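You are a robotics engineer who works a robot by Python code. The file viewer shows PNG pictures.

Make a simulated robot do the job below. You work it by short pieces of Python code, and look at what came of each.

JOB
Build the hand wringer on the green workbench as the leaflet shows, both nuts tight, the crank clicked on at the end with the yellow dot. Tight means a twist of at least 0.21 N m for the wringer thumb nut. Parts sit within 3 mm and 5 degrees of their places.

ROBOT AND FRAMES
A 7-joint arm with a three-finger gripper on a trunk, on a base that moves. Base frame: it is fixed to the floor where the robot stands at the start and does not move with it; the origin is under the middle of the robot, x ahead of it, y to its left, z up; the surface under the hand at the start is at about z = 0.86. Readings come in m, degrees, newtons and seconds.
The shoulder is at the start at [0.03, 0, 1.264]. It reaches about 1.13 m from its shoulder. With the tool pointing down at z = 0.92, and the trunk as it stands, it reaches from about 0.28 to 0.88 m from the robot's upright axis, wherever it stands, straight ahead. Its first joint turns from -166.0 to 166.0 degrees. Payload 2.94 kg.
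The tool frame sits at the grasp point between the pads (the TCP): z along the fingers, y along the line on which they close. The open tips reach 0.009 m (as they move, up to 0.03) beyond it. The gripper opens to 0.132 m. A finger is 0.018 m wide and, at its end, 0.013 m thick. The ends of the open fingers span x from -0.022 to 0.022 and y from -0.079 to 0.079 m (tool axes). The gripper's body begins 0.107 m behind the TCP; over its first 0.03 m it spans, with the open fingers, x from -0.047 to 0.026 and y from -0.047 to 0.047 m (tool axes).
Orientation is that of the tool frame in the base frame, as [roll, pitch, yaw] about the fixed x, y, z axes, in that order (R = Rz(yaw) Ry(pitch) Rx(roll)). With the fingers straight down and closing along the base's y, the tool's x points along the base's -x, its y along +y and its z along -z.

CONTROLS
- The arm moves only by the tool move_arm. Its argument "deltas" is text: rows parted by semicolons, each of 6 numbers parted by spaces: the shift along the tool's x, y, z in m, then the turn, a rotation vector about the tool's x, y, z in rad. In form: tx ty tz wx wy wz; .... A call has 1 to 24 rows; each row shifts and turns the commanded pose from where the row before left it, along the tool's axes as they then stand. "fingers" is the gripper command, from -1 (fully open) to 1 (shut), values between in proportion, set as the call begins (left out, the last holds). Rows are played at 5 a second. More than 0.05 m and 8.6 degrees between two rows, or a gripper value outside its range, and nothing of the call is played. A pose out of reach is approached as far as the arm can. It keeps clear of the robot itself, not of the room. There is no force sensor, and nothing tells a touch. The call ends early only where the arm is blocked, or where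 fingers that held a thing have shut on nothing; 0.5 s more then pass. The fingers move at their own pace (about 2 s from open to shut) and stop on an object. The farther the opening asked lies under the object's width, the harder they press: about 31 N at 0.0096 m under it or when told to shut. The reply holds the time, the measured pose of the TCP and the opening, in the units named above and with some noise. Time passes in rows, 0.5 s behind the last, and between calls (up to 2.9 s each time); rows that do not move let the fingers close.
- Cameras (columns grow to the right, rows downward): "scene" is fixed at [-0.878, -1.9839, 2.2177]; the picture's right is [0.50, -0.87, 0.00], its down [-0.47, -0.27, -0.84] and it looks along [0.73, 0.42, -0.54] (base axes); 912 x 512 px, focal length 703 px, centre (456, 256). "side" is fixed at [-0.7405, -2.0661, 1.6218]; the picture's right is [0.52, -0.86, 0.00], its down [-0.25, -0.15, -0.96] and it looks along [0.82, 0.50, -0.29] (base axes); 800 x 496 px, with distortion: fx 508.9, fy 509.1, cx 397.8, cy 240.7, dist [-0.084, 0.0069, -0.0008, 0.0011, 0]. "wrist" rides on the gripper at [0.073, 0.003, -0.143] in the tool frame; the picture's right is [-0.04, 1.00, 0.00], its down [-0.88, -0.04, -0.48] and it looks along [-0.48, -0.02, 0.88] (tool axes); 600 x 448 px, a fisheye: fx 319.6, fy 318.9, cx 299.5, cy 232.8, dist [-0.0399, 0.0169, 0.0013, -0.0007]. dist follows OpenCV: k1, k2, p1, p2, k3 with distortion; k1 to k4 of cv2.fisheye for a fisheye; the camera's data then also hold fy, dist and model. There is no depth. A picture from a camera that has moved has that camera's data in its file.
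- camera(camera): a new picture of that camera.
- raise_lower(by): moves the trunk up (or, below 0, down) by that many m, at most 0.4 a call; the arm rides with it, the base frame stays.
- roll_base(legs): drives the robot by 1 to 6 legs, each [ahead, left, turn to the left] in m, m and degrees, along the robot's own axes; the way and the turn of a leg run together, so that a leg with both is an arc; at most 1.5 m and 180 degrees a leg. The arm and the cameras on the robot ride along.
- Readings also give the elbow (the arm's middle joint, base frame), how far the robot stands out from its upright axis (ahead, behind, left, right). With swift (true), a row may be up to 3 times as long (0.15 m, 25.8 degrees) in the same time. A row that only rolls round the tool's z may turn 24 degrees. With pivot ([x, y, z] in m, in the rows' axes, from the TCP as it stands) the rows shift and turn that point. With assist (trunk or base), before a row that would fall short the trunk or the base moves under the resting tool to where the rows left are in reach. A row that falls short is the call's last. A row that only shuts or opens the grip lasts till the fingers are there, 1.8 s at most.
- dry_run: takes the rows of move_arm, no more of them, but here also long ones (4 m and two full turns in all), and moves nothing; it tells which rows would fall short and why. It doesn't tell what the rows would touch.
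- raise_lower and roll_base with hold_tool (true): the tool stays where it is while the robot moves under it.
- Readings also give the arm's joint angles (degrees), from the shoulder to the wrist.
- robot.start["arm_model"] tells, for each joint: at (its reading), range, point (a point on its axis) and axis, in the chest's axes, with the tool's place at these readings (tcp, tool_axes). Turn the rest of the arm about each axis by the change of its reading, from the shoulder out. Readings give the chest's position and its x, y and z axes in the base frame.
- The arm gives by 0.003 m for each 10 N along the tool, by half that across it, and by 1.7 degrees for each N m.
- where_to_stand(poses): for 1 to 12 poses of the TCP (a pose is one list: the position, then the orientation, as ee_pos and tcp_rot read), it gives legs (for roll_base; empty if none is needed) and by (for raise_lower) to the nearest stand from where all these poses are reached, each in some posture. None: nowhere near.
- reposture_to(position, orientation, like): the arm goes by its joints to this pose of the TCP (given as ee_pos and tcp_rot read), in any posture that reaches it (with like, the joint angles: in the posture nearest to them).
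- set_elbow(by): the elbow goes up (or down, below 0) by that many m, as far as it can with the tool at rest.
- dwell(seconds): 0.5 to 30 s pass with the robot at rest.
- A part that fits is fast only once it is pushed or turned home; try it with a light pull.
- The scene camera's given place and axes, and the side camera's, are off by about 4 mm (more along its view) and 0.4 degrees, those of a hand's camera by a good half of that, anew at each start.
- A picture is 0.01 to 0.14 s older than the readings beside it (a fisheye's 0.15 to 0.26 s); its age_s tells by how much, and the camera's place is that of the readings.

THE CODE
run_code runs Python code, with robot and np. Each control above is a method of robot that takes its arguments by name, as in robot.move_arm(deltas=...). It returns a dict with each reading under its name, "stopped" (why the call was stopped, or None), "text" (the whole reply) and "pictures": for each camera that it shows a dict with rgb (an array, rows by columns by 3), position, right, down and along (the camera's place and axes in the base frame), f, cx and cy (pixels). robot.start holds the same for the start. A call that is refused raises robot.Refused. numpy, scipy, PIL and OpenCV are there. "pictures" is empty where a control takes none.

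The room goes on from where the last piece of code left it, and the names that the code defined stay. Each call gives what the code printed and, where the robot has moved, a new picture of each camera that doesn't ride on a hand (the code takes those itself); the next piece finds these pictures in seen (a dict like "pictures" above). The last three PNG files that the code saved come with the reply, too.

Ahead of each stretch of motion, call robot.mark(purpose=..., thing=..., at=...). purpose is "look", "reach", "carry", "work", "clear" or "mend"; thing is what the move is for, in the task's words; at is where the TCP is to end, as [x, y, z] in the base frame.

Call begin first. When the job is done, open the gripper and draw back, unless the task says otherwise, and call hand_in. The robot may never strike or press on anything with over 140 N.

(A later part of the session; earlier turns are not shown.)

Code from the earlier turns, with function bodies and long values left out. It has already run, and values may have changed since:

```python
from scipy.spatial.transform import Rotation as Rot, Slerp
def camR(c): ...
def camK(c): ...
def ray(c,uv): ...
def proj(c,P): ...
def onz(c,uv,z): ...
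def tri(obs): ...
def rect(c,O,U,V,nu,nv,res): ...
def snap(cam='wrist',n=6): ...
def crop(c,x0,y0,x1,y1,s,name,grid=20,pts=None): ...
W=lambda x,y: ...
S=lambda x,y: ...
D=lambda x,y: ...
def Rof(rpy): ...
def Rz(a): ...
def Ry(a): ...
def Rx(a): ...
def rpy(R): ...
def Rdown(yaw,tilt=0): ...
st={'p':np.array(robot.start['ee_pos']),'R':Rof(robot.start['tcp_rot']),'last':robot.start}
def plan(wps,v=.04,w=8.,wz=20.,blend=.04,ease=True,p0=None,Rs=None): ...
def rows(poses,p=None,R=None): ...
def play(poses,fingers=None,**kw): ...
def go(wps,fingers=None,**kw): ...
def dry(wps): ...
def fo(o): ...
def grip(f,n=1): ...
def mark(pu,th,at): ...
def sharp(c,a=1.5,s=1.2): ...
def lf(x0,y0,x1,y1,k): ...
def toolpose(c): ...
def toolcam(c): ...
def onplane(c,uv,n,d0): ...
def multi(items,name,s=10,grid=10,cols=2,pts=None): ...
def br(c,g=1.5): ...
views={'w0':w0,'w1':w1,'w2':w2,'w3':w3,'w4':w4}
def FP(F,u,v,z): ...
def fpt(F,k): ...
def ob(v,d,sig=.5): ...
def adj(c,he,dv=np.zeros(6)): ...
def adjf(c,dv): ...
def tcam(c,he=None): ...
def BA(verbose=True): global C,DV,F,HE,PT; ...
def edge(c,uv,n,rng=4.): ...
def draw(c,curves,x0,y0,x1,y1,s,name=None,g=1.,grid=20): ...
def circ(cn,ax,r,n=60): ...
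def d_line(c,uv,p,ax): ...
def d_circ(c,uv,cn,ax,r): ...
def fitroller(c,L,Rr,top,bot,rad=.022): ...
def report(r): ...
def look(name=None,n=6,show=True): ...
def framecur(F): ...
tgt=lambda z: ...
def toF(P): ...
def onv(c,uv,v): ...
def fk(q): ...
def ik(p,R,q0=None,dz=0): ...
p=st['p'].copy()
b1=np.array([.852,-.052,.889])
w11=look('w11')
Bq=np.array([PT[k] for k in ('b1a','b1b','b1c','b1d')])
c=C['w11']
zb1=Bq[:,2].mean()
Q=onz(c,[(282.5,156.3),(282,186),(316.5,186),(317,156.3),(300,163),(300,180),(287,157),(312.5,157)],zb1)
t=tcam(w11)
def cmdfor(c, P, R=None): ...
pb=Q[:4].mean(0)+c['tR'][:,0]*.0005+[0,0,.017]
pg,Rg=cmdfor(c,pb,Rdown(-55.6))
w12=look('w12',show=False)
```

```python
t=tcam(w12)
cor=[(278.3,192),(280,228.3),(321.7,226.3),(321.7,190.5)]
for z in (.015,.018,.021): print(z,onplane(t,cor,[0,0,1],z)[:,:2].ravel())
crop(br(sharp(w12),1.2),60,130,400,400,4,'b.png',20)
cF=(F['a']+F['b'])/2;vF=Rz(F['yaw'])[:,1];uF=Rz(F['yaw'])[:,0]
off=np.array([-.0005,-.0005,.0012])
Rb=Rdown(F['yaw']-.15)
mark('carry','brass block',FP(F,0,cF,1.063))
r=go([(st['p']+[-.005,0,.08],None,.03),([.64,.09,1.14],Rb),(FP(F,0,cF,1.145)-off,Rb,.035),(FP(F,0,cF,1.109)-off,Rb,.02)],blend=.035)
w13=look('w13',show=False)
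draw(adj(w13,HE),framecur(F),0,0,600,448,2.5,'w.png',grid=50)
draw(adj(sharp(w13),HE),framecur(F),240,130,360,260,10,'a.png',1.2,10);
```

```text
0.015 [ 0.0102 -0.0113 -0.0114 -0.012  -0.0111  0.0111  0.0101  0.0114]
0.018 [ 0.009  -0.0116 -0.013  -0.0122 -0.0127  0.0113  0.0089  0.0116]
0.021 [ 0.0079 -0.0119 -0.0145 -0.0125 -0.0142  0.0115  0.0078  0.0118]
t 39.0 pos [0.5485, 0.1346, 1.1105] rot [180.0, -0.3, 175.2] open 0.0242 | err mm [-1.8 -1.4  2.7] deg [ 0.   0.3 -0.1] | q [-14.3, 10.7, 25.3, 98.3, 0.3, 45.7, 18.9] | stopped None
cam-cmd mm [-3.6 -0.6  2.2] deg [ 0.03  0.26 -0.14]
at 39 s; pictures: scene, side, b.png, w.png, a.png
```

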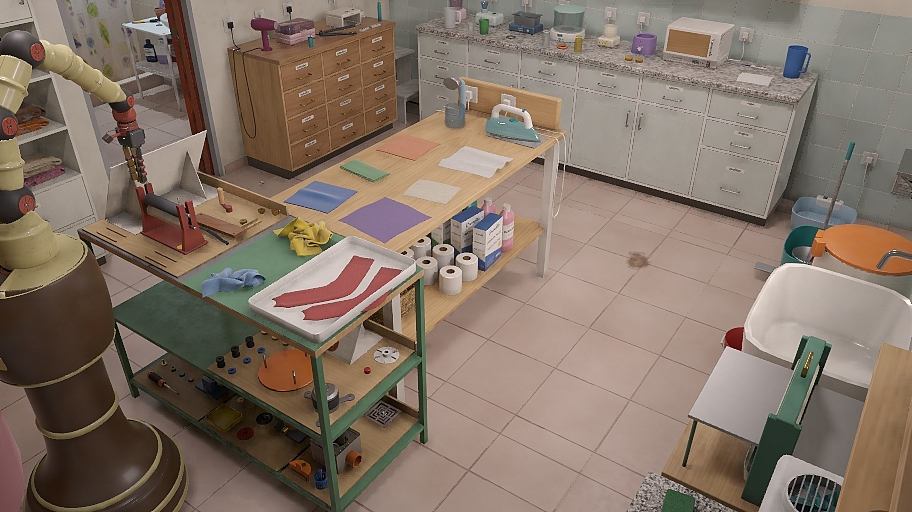

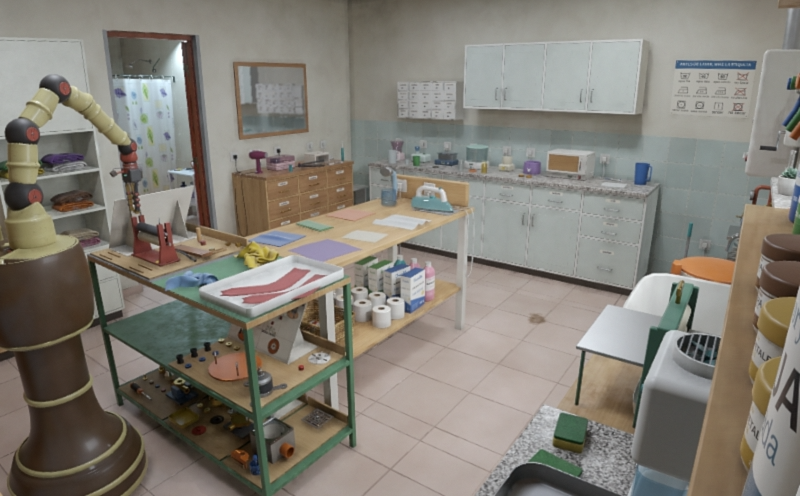

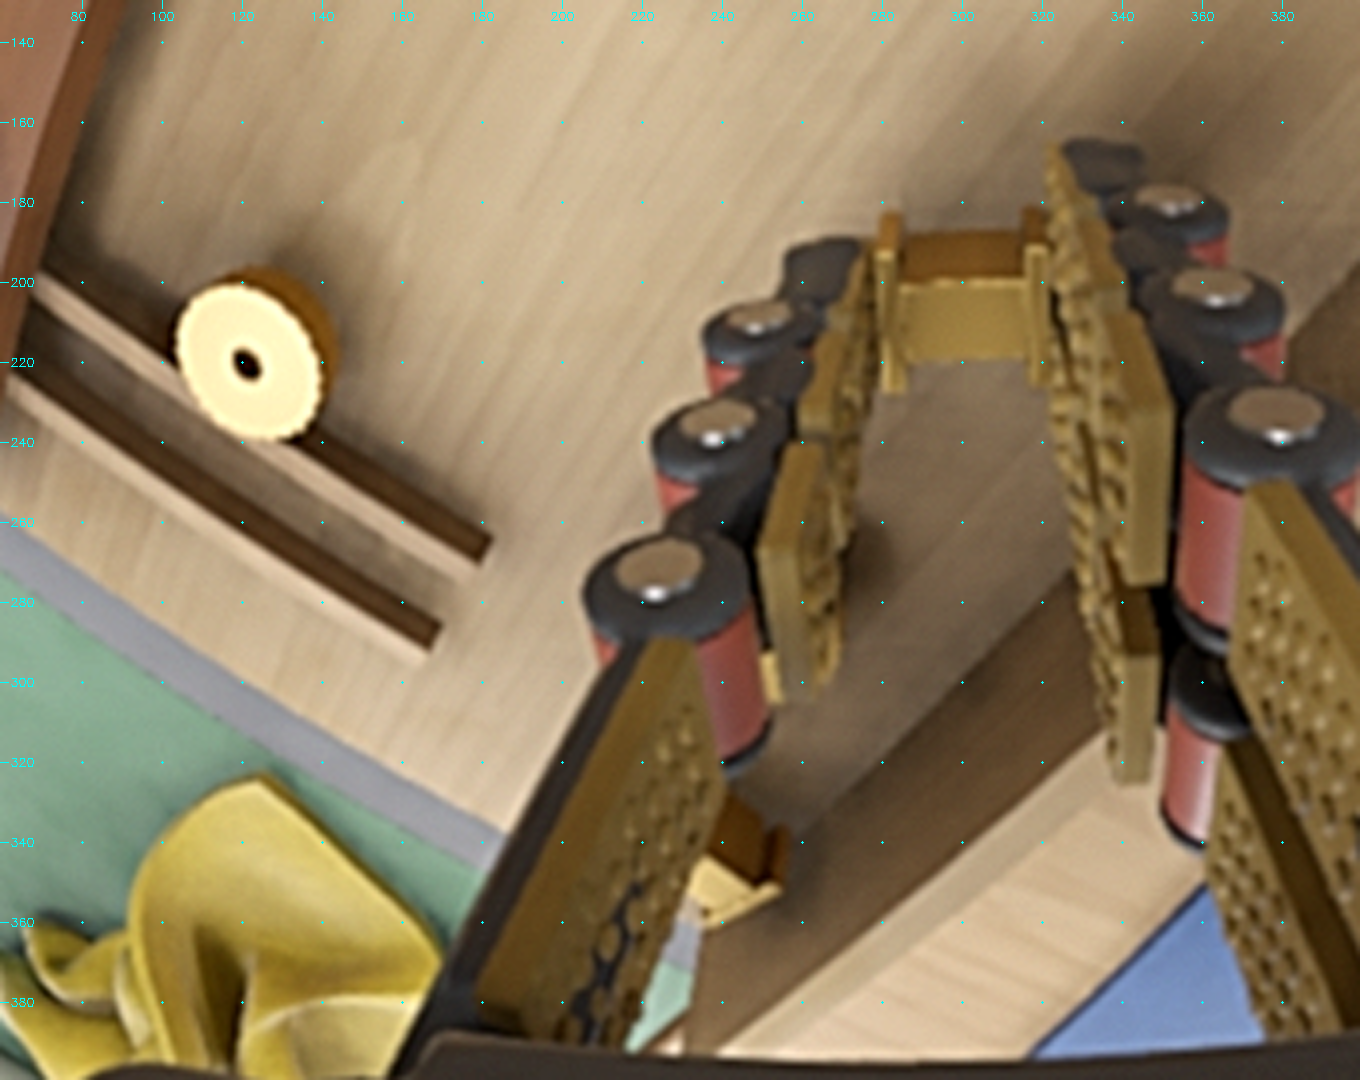

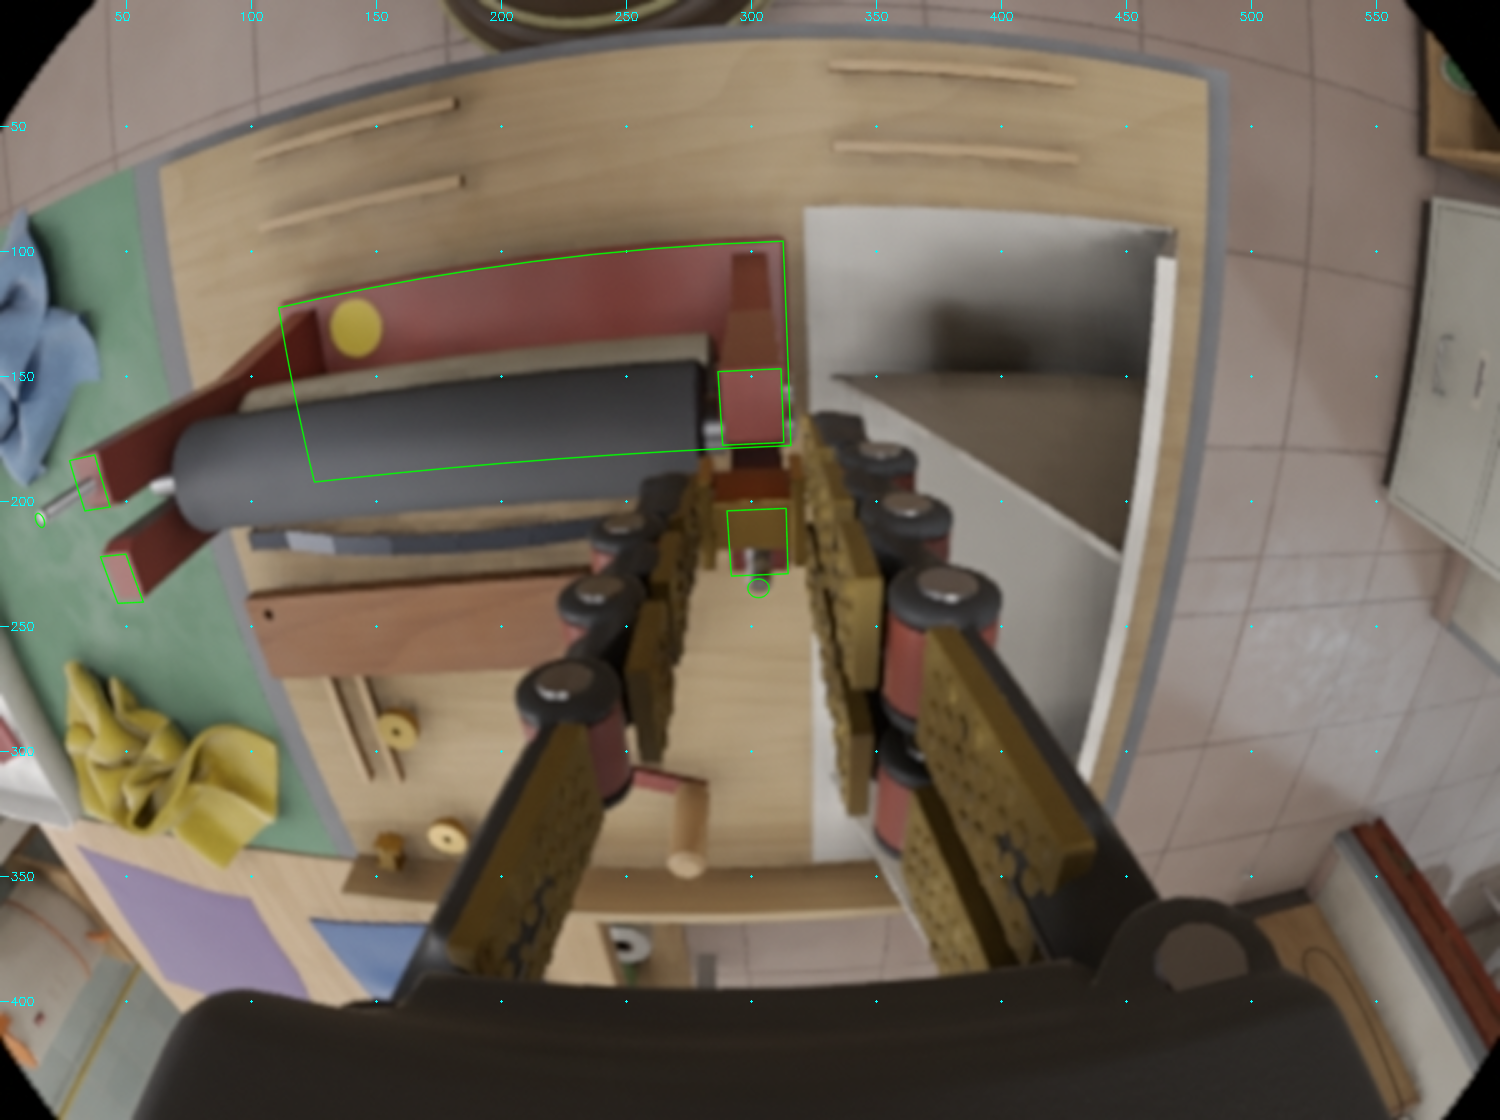

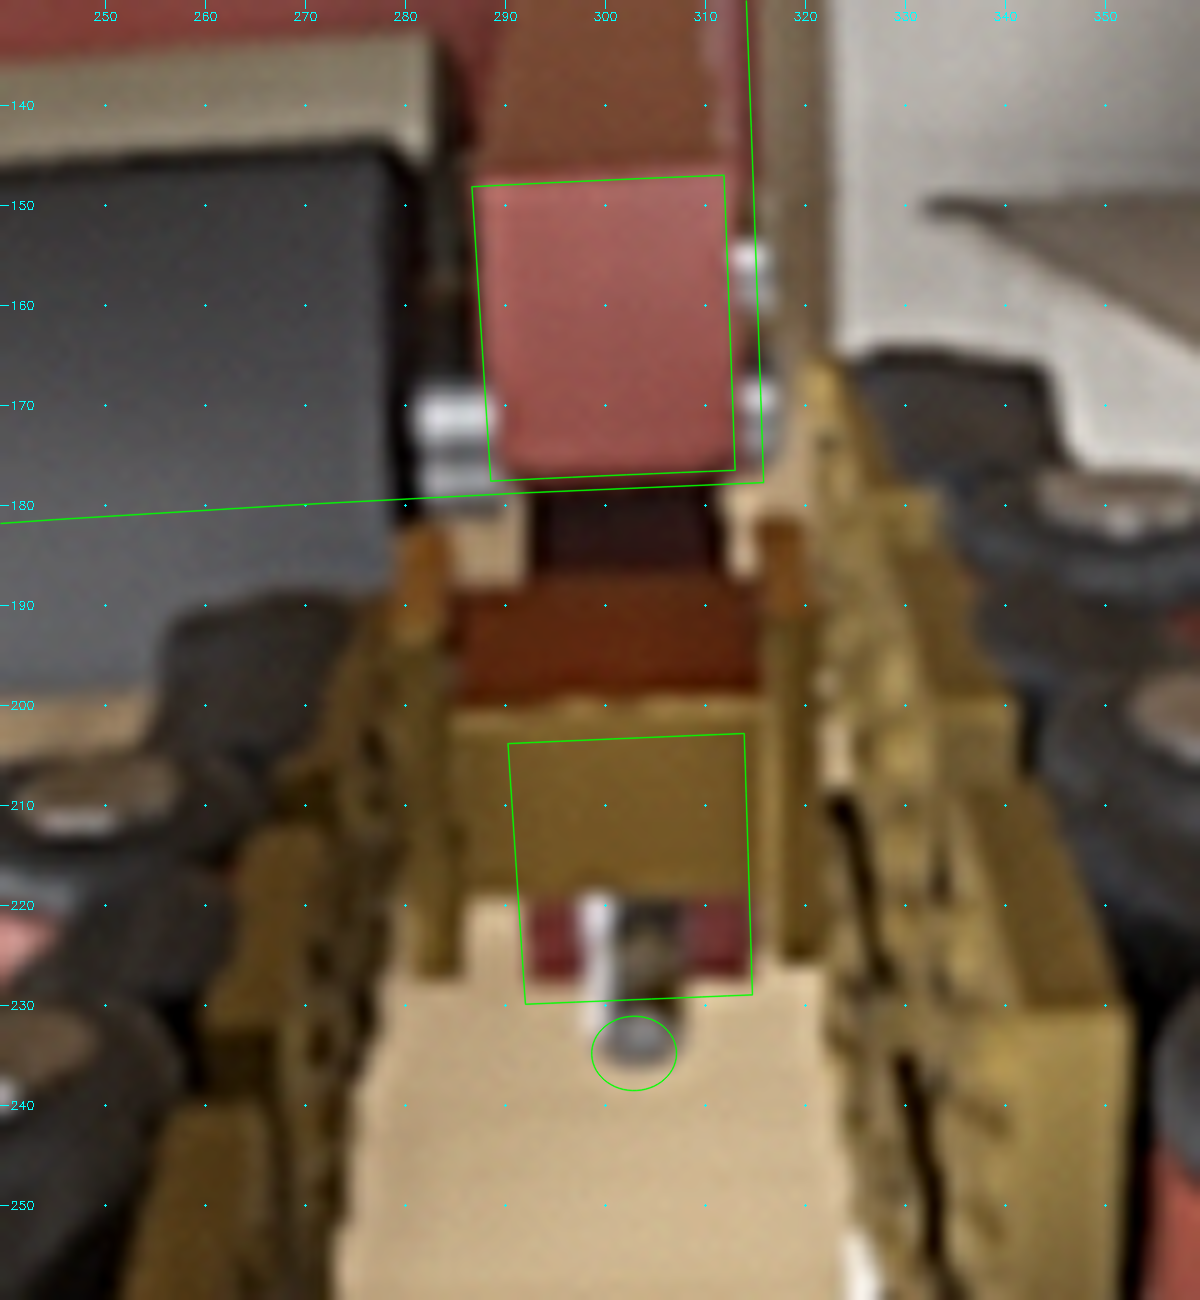

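```python
camT=np.array([.0726,.003,-.1434])
ob('w13',{'-w,a,zt':(287.2,147),'-w,b,zt':(312.7,145.7),'-m,a,zt':(289,177.3),'-m,b,zt':(313.5,176),'w,a,zt':(292,228.3),'w,b,zt':(315.5,227.3),'s,c,zs':(303.2,232.8),'-s,-c,zs':W(40,517),
 'nutA':W(397,732),'nutB':W(447,840),'handle':W(686,863),'dot':W(356,327),'hole2':W(268,614),'bc':W(1209,81),'lt':W(1176,259)})
ob('w11',{'hole2':W(103,442)});ob('w0',{'hole2':(117,242)})
ob('w12',{'nutA':(121,220.5)});ob('w12',dict(zip(('b1a','b1b','b1c','b1d'),cor)),1.)
BA(False);print(DV['w13'],DV['w12'],PT['hole2'],PT['hole'])
c=C['w12'];print((np.array([PT[k] for k in ('b1a','b1b','b1c','b1d')])-c['tp'])@c['tR'])
def blockpose(c,cor,z=.019):
    Q=onplane(tcam(c),cor,[0,0,1],z);m=Q.mean(0)
    print('block in tool',m,'top in frame',toF(c['tp']+c['tR']@m),'bottom',toF(c['tp']+c['tR']@(m+[0,0,.024])),'c',(F['a']+F['b'])/2,F['zt'],'rot',np.degrees(Rot.from_matrix(c['tR']@Rdown(F['yaw']).T).as_rotvec()))
    return m
cor13=[(278.3,191.5),(280,227.7),(321.7,226),(321.7,190)]
m=blockpose(C['w13'],cor13)
```

```text
{'cx': (0.5403, 0.54), 'cy': (0.0213, 0.52), 'yaw': (-4.6022, 0.11), 'zt': (1.059, 1.62), 'a': (0.1067, 0.29), 'b': (0.1223, 0.34), 'w': (0.0285, 0.11), 'm': (0.009, 0.13), 's': (0.0174, 0.21), 'zs': (1.0868, 1.62), 'bl': (0.1299, 0.56), 'bw': (0.0497, 0.41), 'zb': (0.8852, 1.97)}
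HE [-0.6923 -0.1426  1.1736  0.2697 -0.12    0.0049] [0.5321 0.5352 1.606  0.0597 0.0654 0.095 ]
  resid w6 bw,-bl,zb [-0.0689 -1.7758]
  resid w7 m,-b,zt [-1.4626 -0.0498]
  resid w7 -s,-c,zs [ 1.622  -0.0422]
[ 0.2307 -0.2679  0.7343  0.0013 -0.0105  0.0949] [ 0.0845  0.659   0.0248 -0.0004  0.0031 -0.0008] [ 0.652  -0.1719  0.8983] [0.7044 0.0544 0.887 ]
[[ 0.0098 -0.0119  0.0194]
 [-0.0115 -0.0125  0.018 ]
 [-0.0111  0.0115  0.0173]
 [ 0.0099  0.0116  0.0192]]
block in tool [-0.0008 -0.0004  0.019 ] top in frame [-0.0002  0.1136  1.0913] bottom [-0.0003  0.1136  1.0673] c 0.11452076706732935 1.0589662383032432 rot [ 0.03    0.2541 -0.1858]
at 39 s; pictures: none, as the robot has not moved
```

```python
p=st['p']+vF*.0008+uF*.0003
r=go([(p-[0,0,.003],None,.004),(p-[0,0,.022],None,.008),(p-[0,0,.044],None,.012)],blend=0)
w14=look('w14',show=False)
draw(adj(sharp(w14),HE),framecur(F),230,150,380,310,8,'a.png',1.2,10);
crop(snap('scene'),110,130,220,260,9,'s.png',20)
```

```text
t 40.7 pos [0.5526, 0.137, 1.0769] rot [-179.9, 0.5, 175.6] open 0.0235 | err mm [ 1.9  0.2 13.1] deg [-0.1 -0.5  0.3] | q [-14.6, 13.3, 27.0, 97.5, -0.1, 41.7, 19.2] | stopped None
cam-cmd mm [ 0.3 -0.7 13.7] deg [-0.25 -0.34  0.34]
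at 41 s; pictures: scene, side, a.png, s.png
```

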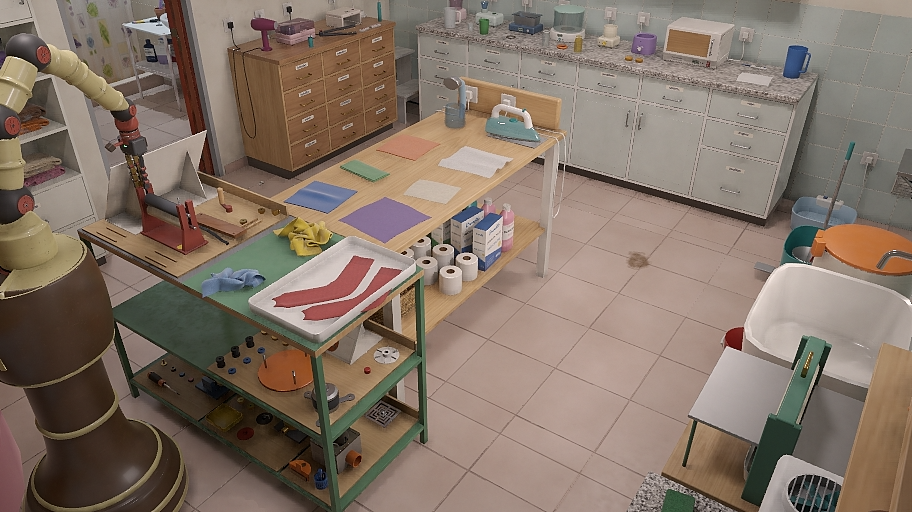

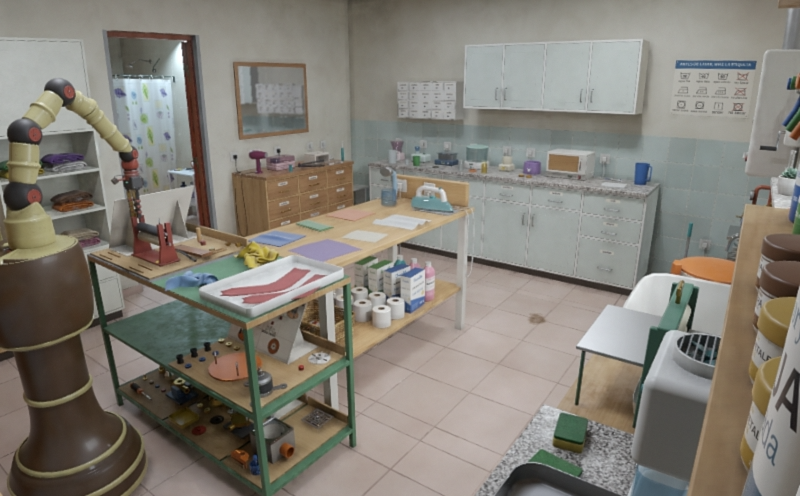

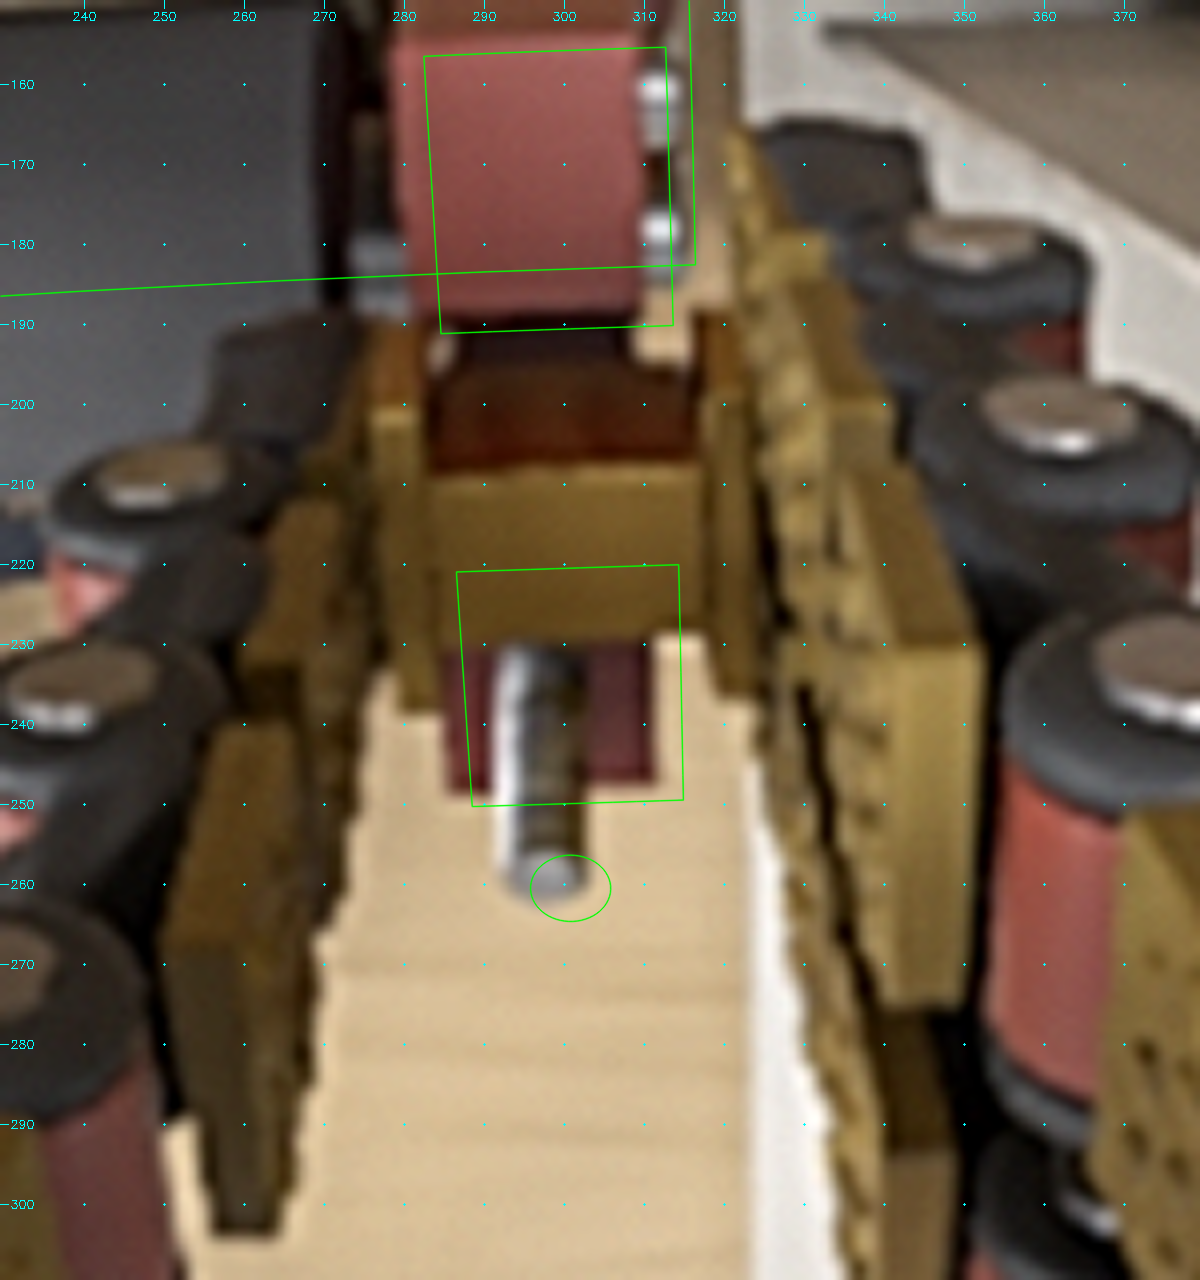

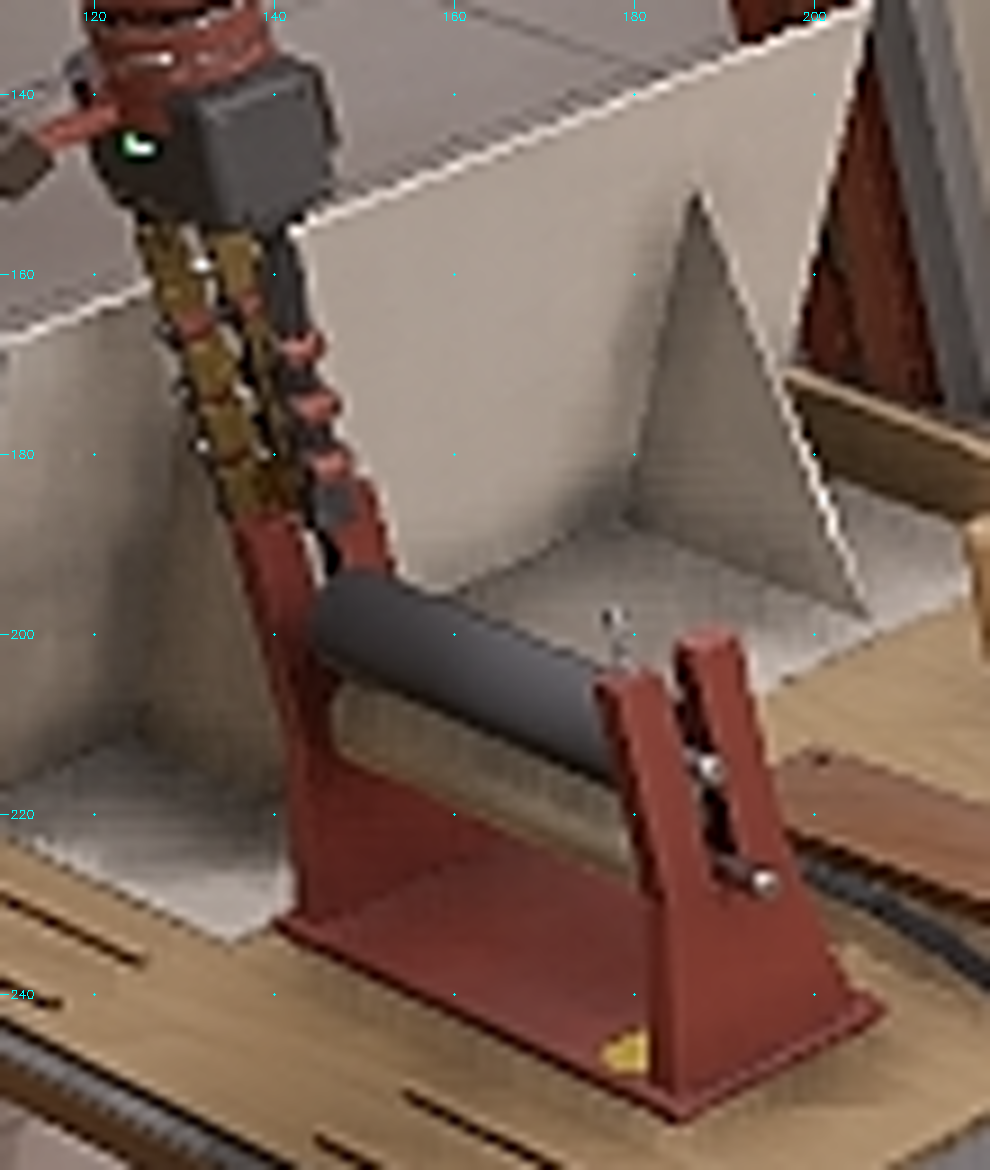

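```python
del views['w14']
p=st['p']+[0,0,.0135]-vF*.0008
mark('mend','brass block',p)
r=go([(p,None,.007)])
w15=look('w15',show=False)
draw(adj(sharp(w15),HE),framecur(F),240,140,360,270,10,'a.png',1.3,10);
draw(adj(w15,HE),framecur(F),0,0,600,448,2.5,'w.png',grid=50);
```

```text
t 42.1 pos [0.5491, 0.1349, 1.0788] rot [-179.9, -0.1, 175.3] open 0.0235 | err mm [-1.5 -1.1  1.5] deg [-0.1  0.1  0. ] | q [-14.4, 12.6, 27.0, 98.2, 0.2, 42.0, 18.8] | stopped None
cam-cmd mm [-1.4 -1.8  1. ] deg [-0.04  0.16  0.15]
at 42 s; pictures: scene, side, a.png, w.png
```

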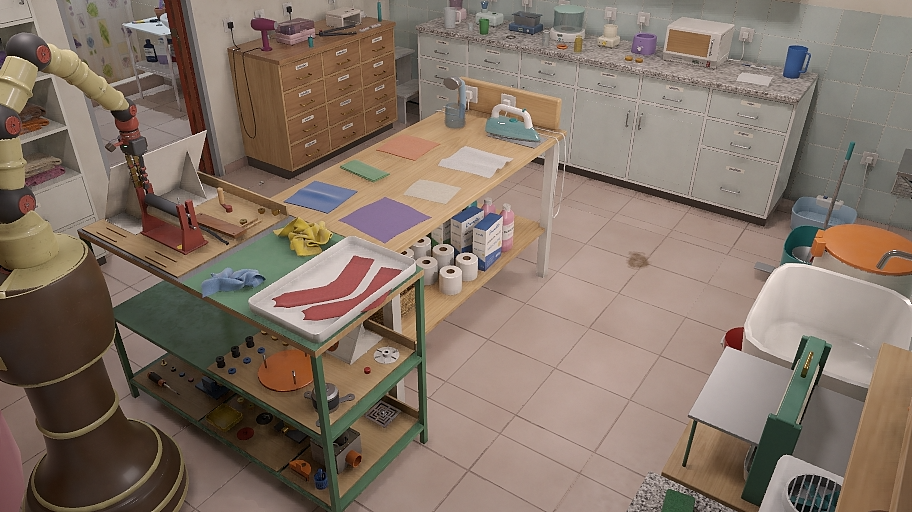

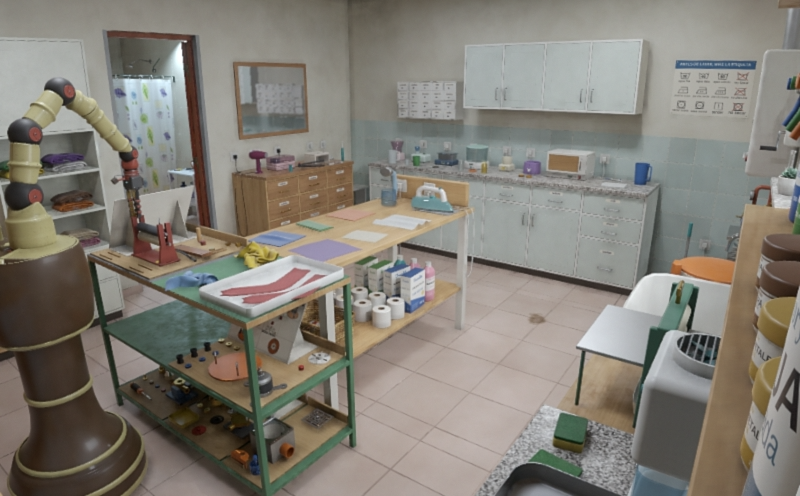

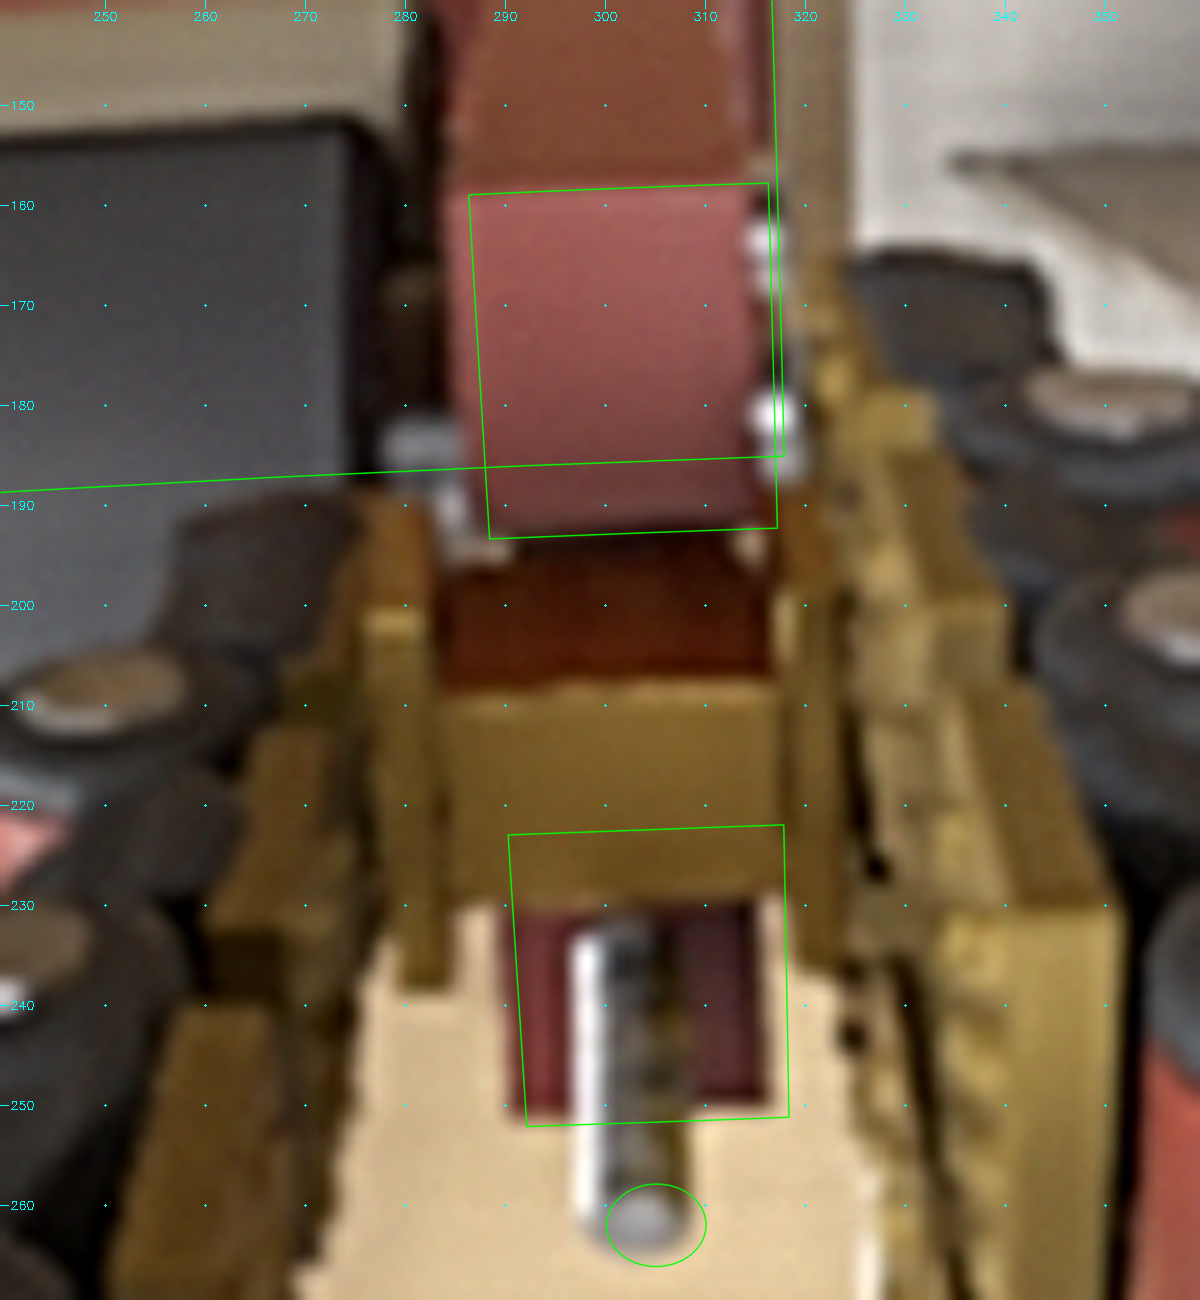

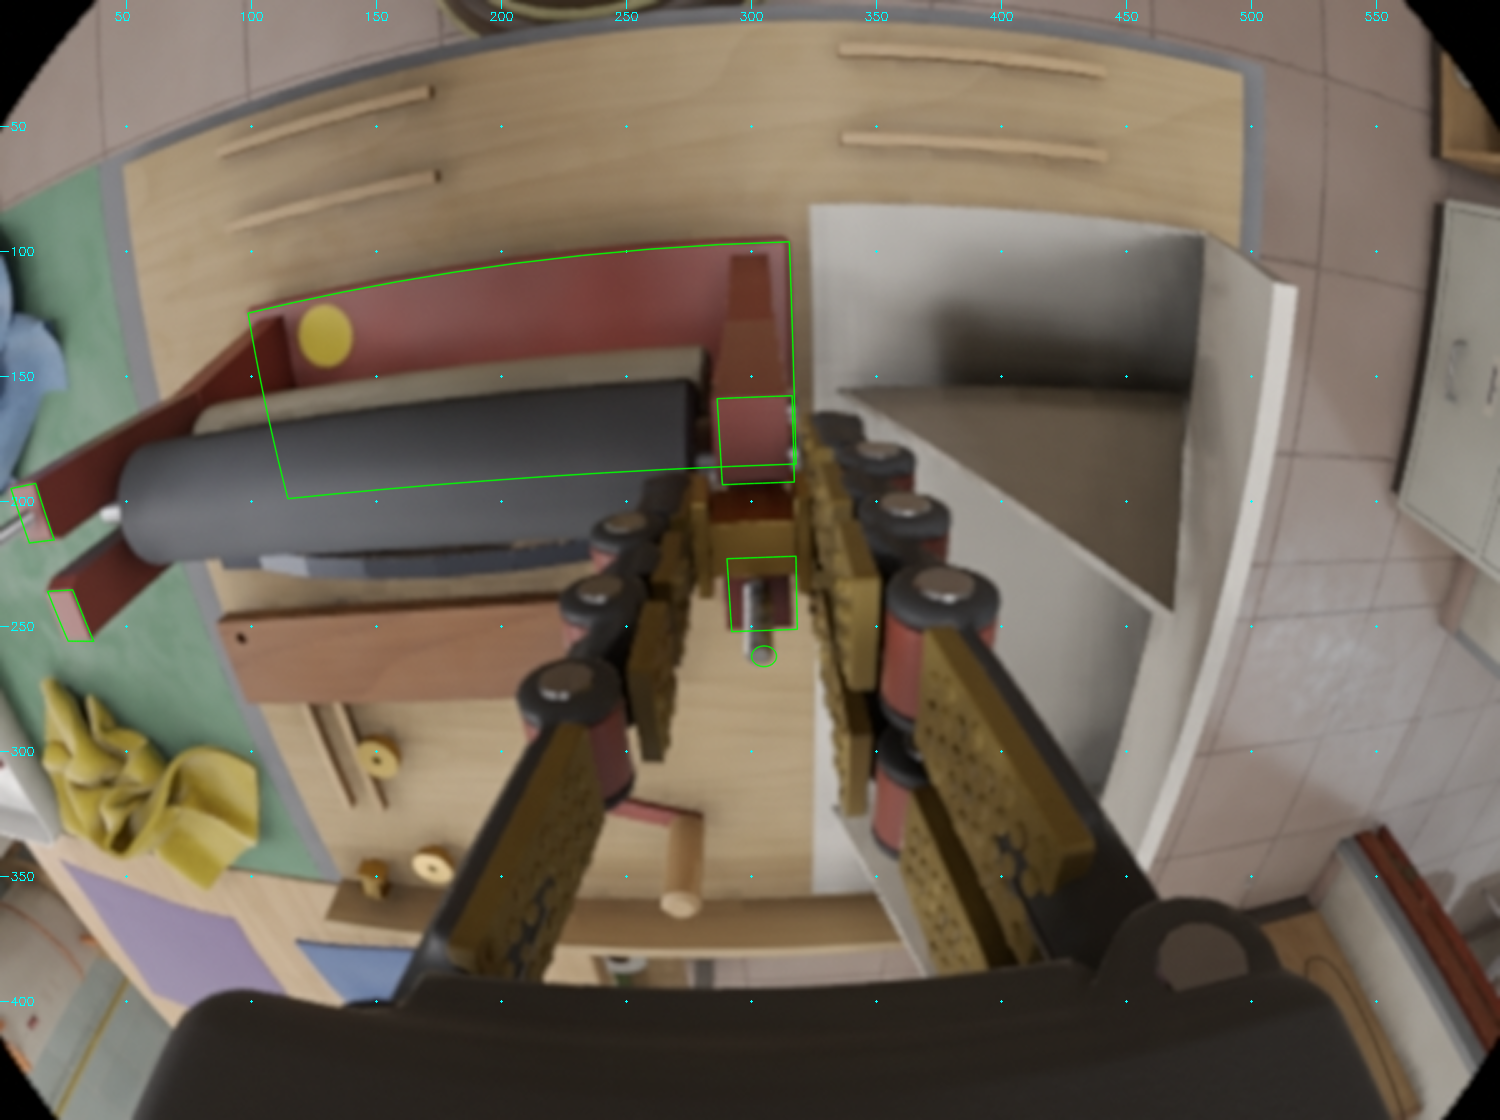

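```python
del views['w15']
p=st['p']+vF*.0002-[0,0,.007]
mark('carry','brass block',p-[0,0,.005])
r=go([(p,None,.003)])
w16=look(show=False)
draw(adj(sharp(w16),HE),framecur(F),240,140,360,280,10,'a.png',1.3,10);
```

```text
t 43.7 pos [0.55, 0.1346, 1.0697] rot [-179.9, -0.1, 175.3] open 0.0235 | err mm [-0.6 -1.6 -0.6] deg [-0.1  0.1  0. ] | q [-14.5, 13.0, 27.4, 98.2, 0.1, 41.2, 19.0] | stopped None
cam-cmd mm [-2.5 -1.3  1.5] deg [-0.08  0.13  0.17]
at 44 s; pictures: scene, side, a.png
```

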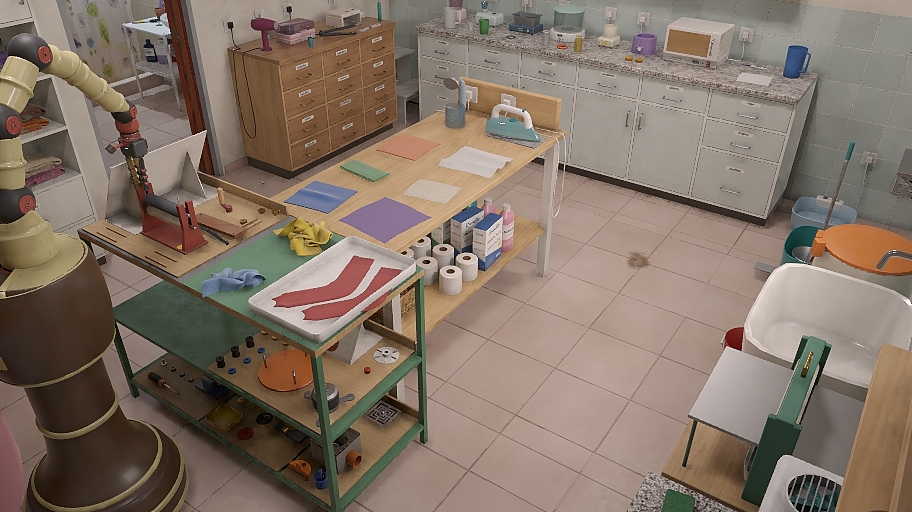

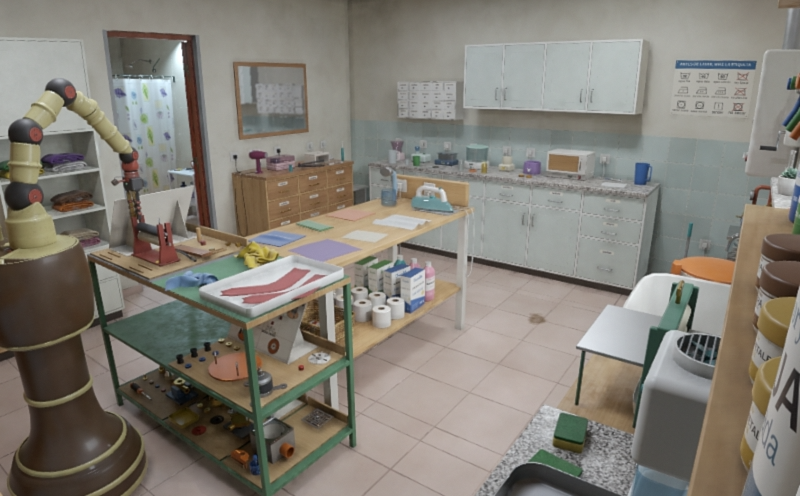

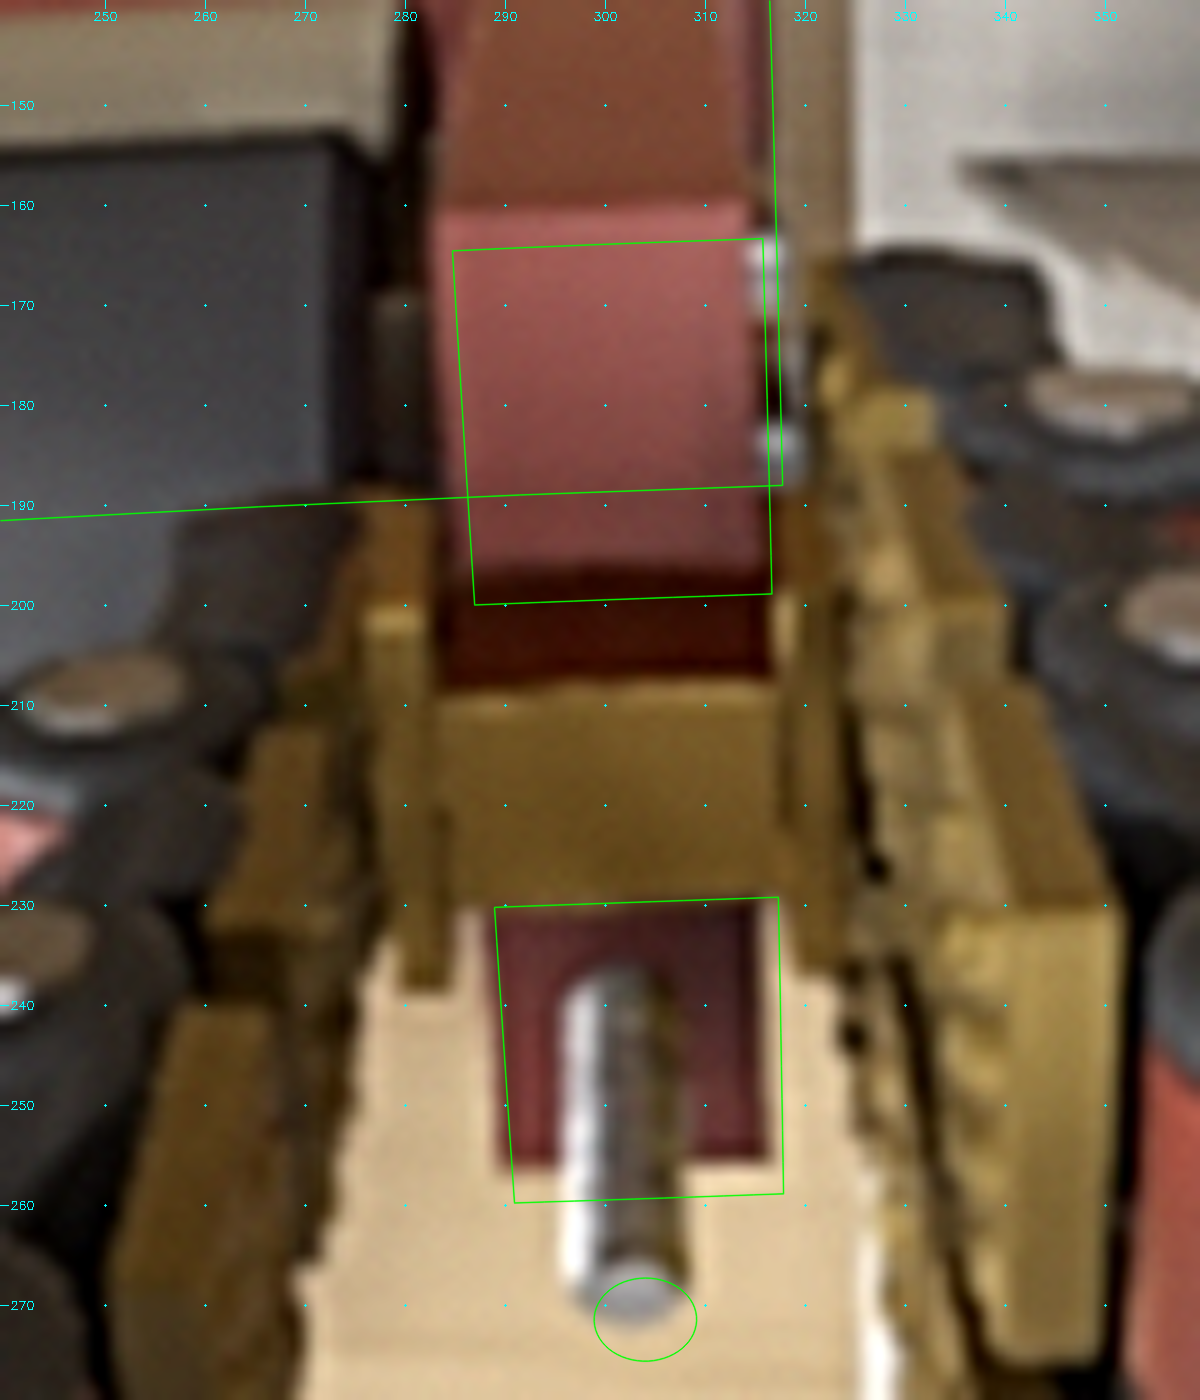

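```python
r=go([(st['p']-[0,0,.0045],None,.003)])
mark('clear','brass block',st['p']+[0,0,.06])
r=grip(fo(.034))
w17=look(show=False)
draw(adj(sharp(w17),HE),[],240,140,360,290,9,'a.png',1.3,10);
crop(snap('scene'),110,150,220,260,9,'s.png',20)
```

```text
t 44.4 pos [0.5491, 0.1354, 1.067] rot [-179.9, 0.0, 175.3] open 0.0235 | err mm [-1.5 -0.8  1.2] deg [-0.1  0.   0. ] | q [-14.4, 13.2, 27.6, 98.3, 0.1, 40.7, 19.0] | stopped None
t 45.4 pos [0.549, 0.1346, 1.0649] rot [-179.8, -0.1, 175.3] open 0.0337 | err mm [-1.6 -1.6 -0.9] deg [-0.2  0.1  0. ] | q [-14.5, 13.3, 27.6, 98.3, 0.0, 40.7, 19.1] | stopped None
cam-cmd mm [-0.3 -2.7  1.4] deg [-0.16  0.04  0.11]
at 45 s; pictures: scene, side, a.png, s.png
```

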